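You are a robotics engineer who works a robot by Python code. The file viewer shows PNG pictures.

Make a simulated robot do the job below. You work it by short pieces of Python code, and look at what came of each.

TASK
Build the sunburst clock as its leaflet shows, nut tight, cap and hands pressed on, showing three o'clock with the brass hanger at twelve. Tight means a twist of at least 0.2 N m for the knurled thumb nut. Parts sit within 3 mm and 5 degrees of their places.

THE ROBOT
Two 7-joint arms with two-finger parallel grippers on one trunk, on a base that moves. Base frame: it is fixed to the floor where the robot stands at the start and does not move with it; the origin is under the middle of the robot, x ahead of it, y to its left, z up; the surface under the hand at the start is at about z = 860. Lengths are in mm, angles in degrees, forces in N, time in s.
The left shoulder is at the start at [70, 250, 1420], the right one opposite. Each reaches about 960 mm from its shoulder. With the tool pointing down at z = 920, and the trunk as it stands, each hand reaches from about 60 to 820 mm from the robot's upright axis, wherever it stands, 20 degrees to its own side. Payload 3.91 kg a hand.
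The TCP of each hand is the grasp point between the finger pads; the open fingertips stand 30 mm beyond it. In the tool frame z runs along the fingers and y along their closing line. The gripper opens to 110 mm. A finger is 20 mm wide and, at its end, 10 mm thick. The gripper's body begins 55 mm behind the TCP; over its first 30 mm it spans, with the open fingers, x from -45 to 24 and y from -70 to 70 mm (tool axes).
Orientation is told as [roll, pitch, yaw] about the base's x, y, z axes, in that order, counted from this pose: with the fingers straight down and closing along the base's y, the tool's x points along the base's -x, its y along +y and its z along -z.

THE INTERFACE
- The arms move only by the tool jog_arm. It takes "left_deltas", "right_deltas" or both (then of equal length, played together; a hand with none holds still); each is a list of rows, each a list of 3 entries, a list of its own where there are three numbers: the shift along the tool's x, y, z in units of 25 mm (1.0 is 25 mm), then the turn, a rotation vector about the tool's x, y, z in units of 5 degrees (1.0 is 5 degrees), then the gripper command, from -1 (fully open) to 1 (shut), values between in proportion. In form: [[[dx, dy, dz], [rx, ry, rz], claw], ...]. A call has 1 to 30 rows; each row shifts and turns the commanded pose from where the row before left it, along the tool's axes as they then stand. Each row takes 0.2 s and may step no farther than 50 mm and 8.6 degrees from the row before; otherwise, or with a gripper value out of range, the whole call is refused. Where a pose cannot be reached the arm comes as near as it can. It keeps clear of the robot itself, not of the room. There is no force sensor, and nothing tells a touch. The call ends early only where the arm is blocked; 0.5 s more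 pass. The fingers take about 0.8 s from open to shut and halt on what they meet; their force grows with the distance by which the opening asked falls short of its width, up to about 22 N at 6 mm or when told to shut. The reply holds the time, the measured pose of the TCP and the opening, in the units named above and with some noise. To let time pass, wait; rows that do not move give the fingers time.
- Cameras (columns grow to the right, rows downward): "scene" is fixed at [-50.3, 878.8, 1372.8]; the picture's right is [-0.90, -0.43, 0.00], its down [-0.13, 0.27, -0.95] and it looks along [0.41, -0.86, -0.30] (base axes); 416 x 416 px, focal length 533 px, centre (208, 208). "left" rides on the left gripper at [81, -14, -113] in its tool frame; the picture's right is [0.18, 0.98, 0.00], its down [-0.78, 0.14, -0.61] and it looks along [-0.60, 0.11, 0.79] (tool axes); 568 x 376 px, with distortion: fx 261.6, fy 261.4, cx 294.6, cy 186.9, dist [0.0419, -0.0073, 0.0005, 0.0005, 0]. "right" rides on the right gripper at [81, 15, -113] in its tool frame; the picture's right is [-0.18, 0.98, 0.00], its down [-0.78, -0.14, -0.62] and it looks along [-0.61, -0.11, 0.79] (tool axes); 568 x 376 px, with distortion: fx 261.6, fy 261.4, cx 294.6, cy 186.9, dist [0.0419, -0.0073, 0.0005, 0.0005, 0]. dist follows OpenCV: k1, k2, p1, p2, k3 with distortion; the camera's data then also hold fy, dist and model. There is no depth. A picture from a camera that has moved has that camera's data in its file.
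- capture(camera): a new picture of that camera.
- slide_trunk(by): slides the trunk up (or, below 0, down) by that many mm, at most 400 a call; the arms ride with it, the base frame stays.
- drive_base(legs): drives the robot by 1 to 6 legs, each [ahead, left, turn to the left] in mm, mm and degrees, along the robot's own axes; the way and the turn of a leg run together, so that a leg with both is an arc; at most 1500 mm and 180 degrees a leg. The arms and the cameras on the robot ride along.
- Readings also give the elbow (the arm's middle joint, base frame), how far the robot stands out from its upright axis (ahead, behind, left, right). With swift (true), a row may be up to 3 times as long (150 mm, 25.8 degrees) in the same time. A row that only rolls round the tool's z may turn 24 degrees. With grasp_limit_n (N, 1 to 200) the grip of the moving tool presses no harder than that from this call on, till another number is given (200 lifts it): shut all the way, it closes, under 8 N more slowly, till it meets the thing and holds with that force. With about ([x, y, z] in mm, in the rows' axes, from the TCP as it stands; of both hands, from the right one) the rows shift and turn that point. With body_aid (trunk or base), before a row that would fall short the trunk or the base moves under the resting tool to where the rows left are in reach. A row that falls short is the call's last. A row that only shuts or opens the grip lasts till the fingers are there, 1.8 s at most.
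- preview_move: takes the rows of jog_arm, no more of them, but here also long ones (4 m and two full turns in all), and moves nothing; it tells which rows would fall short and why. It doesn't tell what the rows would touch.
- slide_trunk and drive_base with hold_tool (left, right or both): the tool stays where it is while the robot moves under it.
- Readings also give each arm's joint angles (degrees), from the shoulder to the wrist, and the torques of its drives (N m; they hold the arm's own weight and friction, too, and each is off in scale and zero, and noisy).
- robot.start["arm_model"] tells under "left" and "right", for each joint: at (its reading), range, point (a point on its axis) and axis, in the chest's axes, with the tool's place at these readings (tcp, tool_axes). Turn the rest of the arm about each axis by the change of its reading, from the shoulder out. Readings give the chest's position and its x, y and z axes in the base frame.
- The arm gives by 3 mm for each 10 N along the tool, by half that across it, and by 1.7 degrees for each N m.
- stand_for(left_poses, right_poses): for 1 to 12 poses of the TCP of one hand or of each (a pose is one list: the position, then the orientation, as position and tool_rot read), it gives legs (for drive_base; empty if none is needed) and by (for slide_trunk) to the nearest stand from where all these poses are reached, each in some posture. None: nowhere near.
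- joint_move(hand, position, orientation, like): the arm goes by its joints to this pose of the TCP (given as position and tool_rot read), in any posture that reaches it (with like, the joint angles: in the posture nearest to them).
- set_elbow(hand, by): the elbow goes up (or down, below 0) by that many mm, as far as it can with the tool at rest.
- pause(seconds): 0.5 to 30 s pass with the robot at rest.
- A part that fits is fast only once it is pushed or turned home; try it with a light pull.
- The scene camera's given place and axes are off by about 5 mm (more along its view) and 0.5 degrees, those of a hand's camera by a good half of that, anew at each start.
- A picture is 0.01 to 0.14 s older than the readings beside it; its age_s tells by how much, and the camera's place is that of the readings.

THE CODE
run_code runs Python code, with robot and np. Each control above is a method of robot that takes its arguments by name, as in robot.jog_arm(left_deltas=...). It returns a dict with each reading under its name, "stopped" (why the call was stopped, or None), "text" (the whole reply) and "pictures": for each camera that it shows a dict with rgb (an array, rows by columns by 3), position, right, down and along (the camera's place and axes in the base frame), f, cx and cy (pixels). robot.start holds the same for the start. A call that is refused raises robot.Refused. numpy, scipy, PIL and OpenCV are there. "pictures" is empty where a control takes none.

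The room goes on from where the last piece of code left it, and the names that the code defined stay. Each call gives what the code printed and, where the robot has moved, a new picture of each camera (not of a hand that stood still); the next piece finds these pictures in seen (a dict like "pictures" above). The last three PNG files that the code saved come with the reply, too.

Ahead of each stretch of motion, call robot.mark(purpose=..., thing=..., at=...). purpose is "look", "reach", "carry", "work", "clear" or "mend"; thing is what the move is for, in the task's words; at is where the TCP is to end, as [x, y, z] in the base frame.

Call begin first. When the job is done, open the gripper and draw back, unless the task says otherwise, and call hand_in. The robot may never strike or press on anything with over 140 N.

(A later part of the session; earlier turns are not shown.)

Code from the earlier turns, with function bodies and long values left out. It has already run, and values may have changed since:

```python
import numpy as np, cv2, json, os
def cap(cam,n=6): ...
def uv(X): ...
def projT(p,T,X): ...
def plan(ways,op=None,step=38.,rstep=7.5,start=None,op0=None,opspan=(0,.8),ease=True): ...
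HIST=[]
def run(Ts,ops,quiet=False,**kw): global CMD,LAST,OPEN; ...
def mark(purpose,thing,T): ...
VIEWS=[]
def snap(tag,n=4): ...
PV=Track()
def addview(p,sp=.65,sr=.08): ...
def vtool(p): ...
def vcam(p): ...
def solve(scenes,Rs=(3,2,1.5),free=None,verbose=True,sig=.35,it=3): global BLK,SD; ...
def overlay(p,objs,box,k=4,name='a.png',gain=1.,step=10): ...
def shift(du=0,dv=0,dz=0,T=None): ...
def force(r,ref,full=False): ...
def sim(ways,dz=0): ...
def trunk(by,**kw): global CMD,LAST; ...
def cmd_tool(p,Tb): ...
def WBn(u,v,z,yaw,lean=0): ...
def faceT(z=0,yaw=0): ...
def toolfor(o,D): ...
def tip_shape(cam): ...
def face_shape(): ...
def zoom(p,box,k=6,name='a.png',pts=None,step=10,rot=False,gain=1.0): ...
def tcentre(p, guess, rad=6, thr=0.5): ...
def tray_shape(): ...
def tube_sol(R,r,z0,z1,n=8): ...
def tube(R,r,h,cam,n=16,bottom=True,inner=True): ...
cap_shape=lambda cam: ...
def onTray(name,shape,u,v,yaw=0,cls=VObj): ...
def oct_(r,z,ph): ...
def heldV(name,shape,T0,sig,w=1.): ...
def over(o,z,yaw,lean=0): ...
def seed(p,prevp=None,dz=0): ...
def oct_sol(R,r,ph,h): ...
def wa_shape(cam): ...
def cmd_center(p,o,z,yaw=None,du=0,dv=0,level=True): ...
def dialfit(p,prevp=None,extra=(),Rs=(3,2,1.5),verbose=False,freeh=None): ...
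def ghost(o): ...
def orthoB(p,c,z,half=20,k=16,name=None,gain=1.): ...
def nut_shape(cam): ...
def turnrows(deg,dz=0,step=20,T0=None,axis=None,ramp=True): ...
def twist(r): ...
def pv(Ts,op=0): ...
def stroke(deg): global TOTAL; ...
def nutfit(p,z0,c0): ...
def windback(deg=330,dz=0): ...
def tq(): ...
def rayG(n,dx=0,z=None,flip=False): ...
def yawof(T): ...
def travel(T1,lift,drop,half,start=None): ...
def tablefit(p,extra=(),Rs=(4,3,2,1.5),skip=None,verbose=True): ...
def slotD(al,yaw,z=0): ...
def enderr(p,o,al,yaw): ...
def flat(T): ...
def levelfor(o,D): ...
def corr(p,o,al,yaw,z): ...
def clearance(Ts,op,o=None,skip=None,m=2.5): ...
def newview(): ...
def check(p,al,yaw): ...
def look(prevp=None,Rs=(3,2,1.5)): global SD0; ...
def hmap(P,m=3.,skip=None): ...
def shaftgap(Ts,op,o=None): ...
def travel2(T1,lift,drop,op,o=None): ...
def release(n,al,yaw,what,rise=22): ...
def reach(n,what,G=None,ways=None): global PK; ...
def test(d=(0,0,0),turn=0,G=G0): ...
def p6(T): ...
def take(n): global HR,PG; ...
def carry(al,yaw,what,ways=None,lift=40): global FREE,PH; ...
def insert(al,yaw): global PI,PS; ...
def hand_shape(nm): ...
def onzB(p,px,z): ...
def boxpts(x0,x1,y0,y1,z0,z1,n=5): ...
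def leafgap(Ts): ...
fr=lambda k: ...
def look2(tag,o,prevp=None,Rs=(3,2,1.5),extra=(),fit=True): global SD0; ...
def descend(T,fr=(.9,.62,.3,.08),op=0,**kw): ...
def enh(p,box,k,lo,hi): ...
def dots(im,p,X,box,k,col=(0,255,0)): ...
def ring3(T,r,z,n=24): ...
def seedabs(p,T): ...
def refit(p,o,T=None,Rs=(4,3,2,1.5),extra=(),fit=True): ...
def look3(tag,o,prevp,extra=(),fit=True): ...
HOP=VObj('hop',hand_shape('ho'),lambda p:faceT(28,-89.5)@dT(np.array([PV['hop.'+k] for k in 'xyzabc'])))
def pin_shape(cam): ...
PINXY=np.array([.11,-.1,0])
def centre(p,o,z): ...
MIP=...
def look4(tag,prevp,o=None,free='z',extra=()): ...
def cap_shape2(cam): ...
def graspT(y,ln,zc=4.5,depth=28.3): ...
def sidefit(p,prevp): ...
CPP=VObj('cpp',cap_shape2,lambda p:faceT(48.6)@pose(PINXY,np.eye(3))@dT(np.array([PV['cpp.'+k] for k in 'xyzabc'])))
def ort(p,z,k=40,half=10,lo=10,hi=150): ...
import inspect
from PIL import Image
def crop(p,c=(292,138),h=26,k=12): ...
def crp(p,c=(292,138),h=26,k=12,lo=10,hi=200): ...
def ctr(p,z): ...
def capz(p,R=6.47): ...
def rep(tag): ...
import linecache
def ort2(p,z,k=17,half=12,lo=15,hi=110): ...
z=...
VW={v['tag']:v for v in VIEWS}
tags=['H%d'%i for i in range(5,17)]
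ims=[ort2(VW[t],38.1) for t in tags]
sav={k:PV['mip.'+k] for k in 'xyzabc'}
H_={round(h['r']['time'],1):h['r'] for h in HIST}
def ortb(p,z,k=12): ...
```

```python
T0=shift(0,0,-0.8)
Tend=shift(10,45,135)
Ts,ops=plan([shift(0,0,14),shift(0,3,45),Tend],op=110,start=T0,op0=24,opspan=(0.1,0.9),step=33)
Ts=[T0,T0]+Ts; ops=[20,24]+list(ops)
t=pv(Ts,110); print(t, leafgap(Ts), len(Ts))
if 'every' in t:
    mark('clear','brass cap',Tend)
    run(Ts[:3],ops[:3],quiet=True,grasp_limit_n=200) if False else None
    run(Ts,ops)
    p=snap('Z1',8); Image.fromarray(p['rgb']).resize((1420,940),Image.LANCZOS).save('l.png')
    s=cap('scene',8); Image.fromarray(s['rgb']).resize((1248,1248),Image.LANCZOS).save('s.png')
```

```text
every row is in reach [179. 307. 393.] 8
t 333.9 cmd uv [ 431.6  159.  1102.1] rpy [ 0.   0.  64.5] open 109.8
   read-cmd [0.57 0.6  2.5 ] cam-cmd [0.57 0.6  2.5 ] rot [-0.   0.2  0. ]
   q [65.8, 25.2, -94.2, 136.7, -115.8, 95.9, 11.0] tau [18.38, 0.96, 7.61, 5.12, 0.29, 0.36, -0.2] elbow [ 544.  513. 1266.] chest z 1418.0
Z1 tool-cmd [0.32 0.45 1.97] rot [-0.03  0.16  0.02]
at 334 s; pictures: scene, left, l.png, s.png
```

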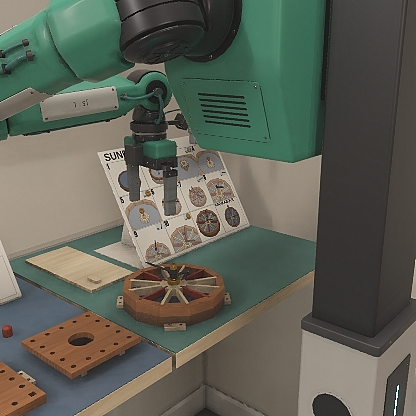

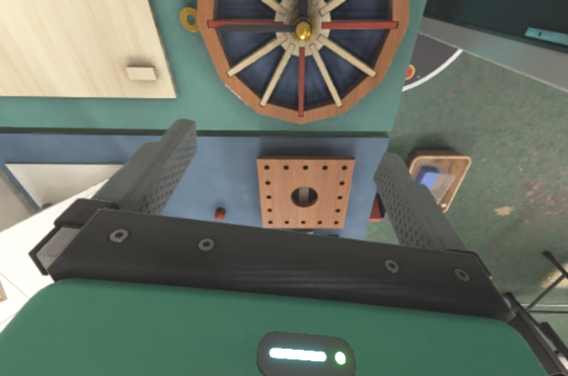

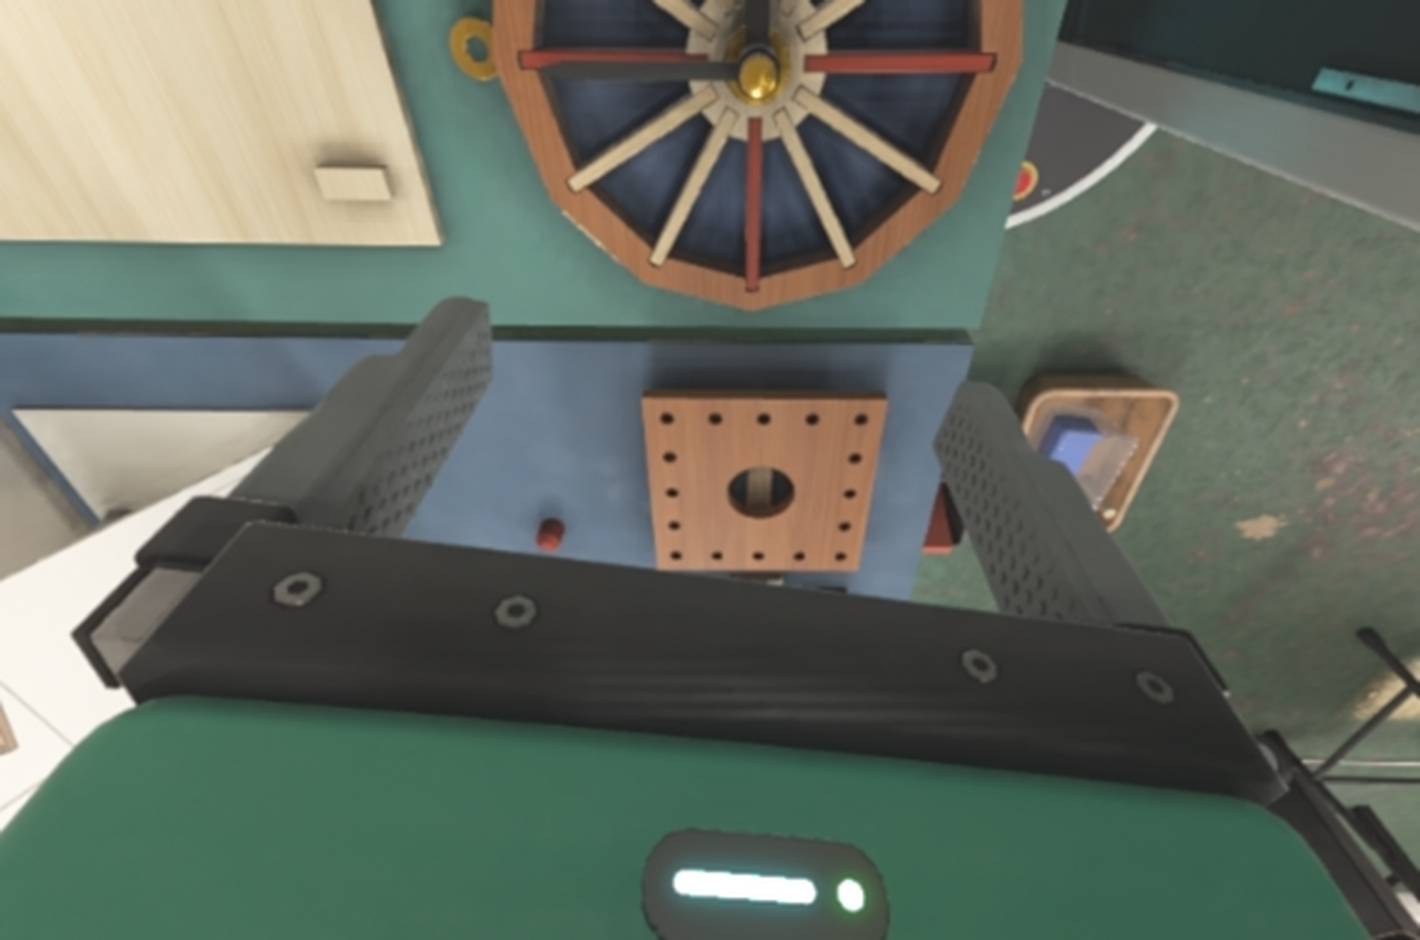

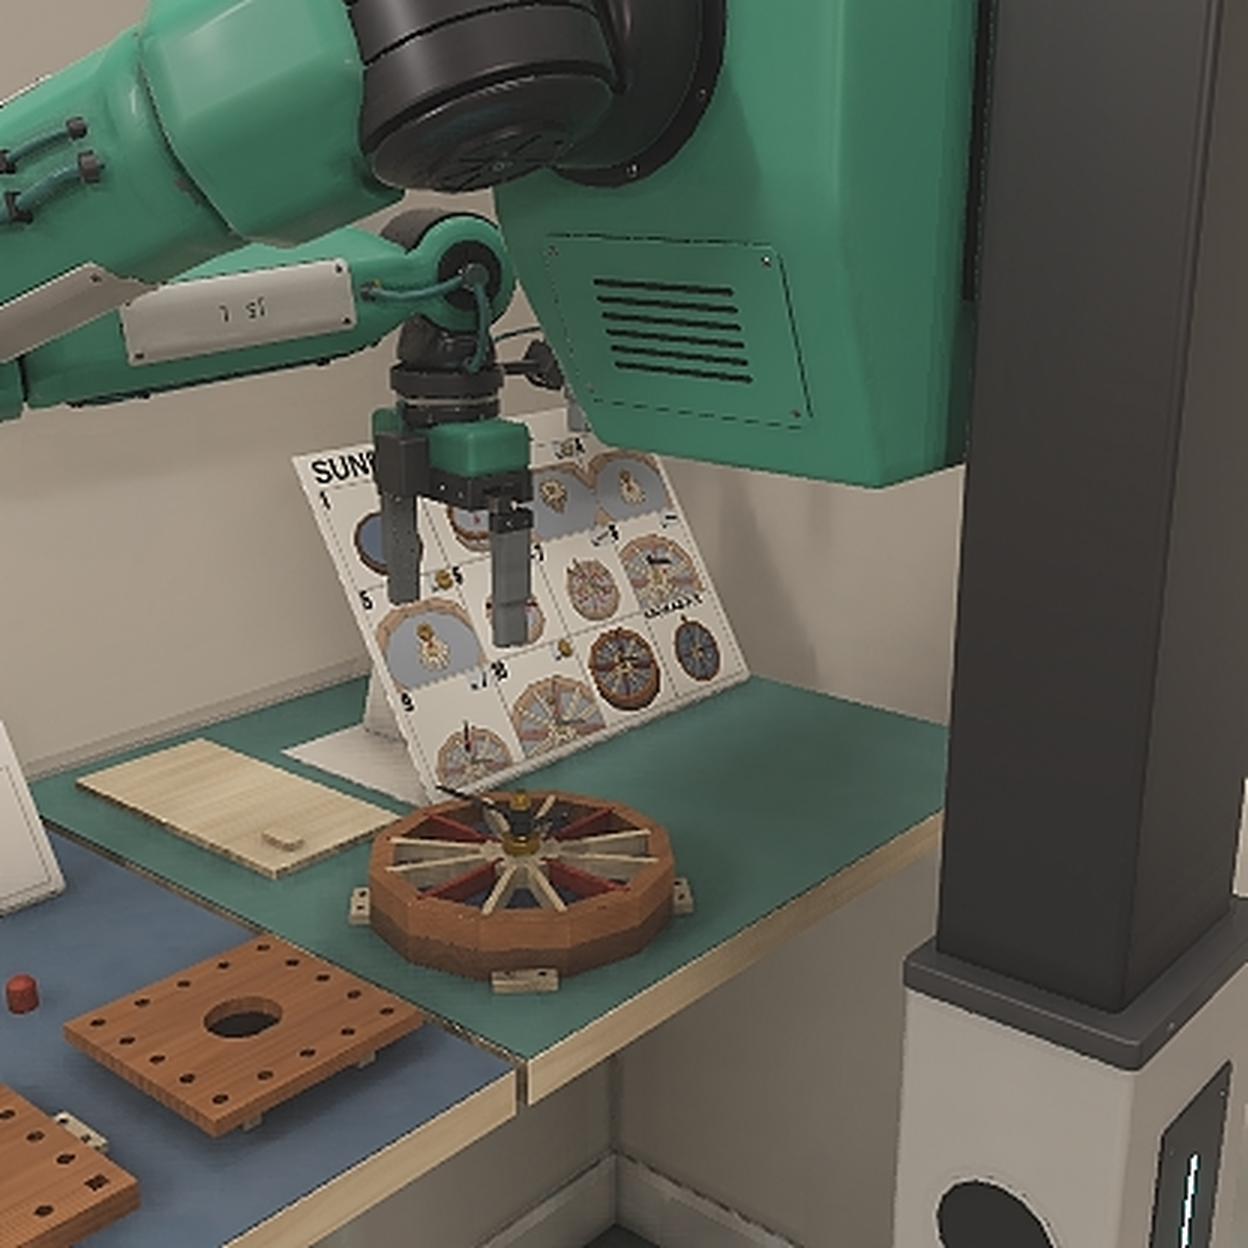

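```python
Z1=VIEWS[-1]; addview(Z1); seed(Z1); refit(Z1,None,None,(6,4,3,2,1.5),extra=[HOP,MIP,ghost(CPP)])
sav={k:PV['mip.'+k] for k in 'xyzabc'}
solve([(Z1,[MIP,ghost(HOP),ghost(CPP)])],(2,1.5,1.2),free=lambda k:k in('mip.c',),verbose=False)
E=np.linalg.inv(faceT())@MIP.place(Z1); print('minute yaw %.2f'%np.degrees(np.arctan2(E[1,0],E[0,0])))
p=VW['K41']; solve([(p,[HOP,ghost(MIP),ghost(CPP)])],(2,1.5,1.2),free=lambda k:k in('hop.c',),verbose=False)
E=np.linalg.inv(faceT())@HOP.place(p); print('hour yaw %.2f'%np.degrees(np.arctan2(E[1,0],E[0,0])))
PV['cpp.z']=-1.0
a=overlay(Z1,[CPP,HOP,MIP],(275,5,335,55),14,None); b=zoom(Z1,(275,5,335,55),14,None,gain=1.3); Image.fromarray(np.hstack([a,b])).save('a1.png')
print(capz(Z1))
s0=robot.start['pictures']['scene']['rgb']
Image.fromarray(np.hstack([cv2.resize(x,None,fx=2.2,fy=2.2,interpolation=cv2.INTER_CUBIC) for x in (s0,s['rgb'])])).save('b1.png')
r_=cap('right',4); Image.fromarray(r_['rgb']).resize((1136,752),Image.LANCZOS).save('c1.png')
```

```text
Z1 actual-cmd [0.62 0.28 2.31] tool z 1104.41 n 1105 res 0.41
minute yaw 0.34
hour yaw -89.40
(np.float64(47.0499999999996), np.float64(44.04999999999977), np.float32(55.703), np.float32(78.10634))
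at 334 s; pictures: a1.png, b1.png, c1.png
```

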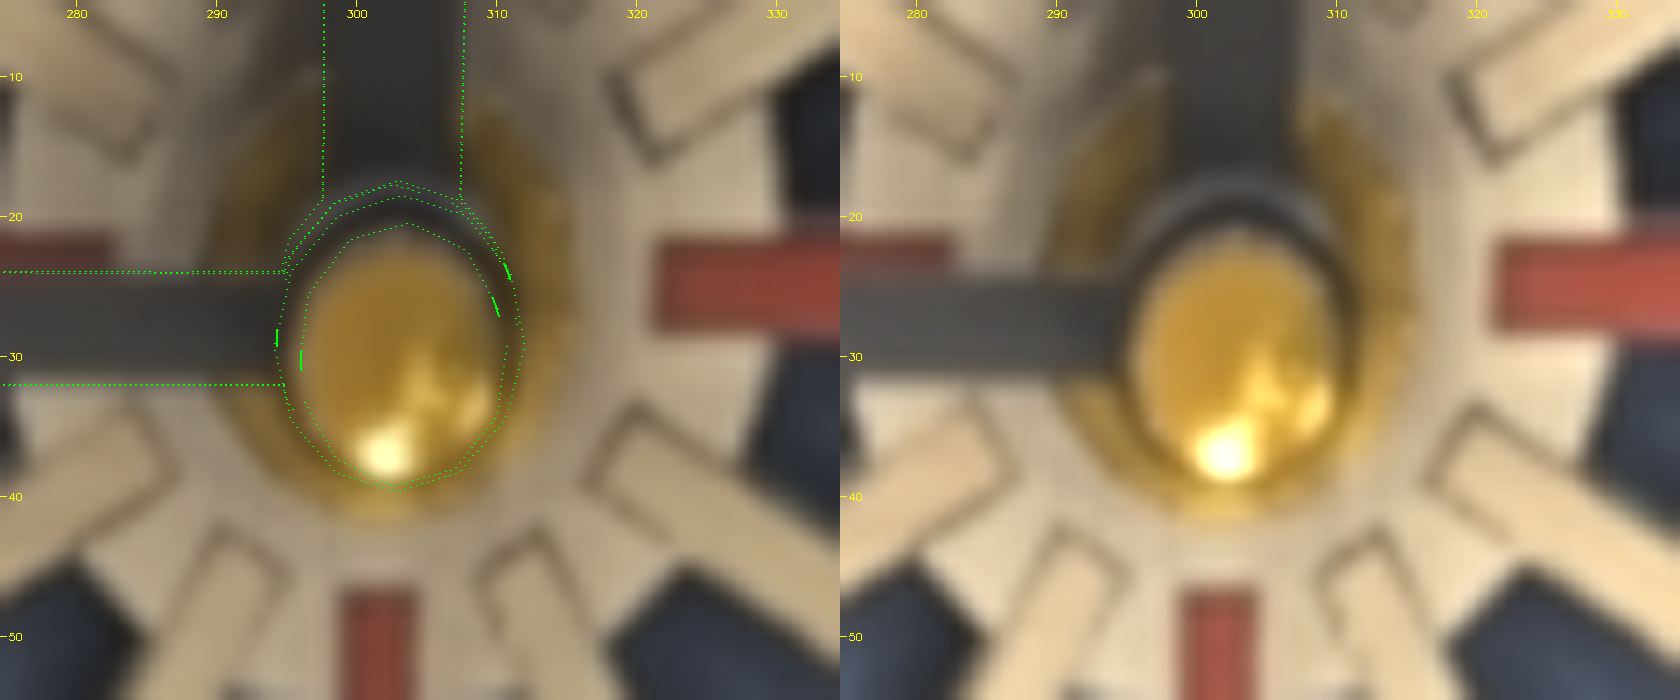

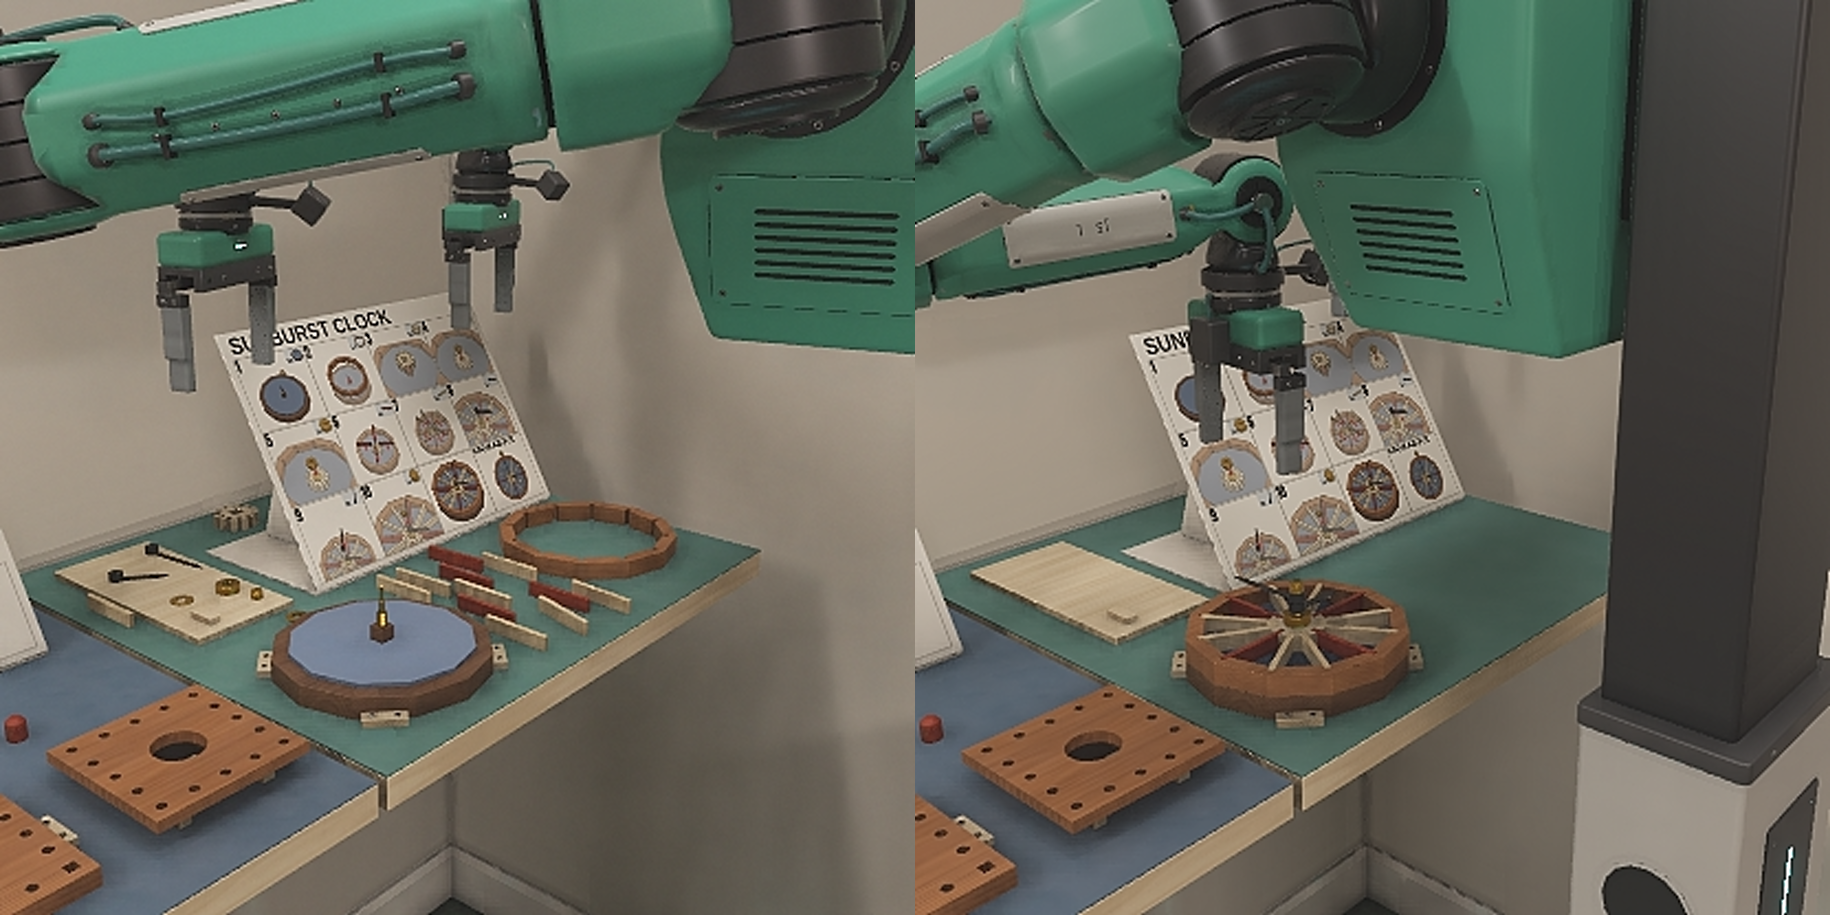

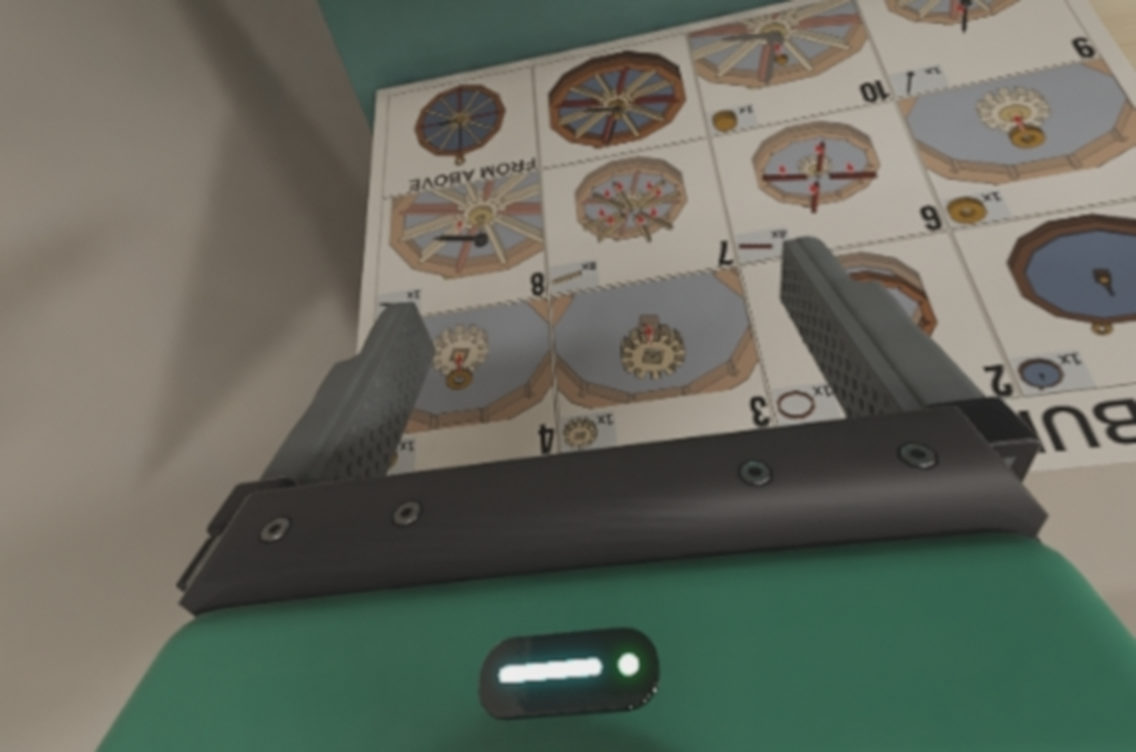

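Request:
hand_in()

```text
Handed in.
```

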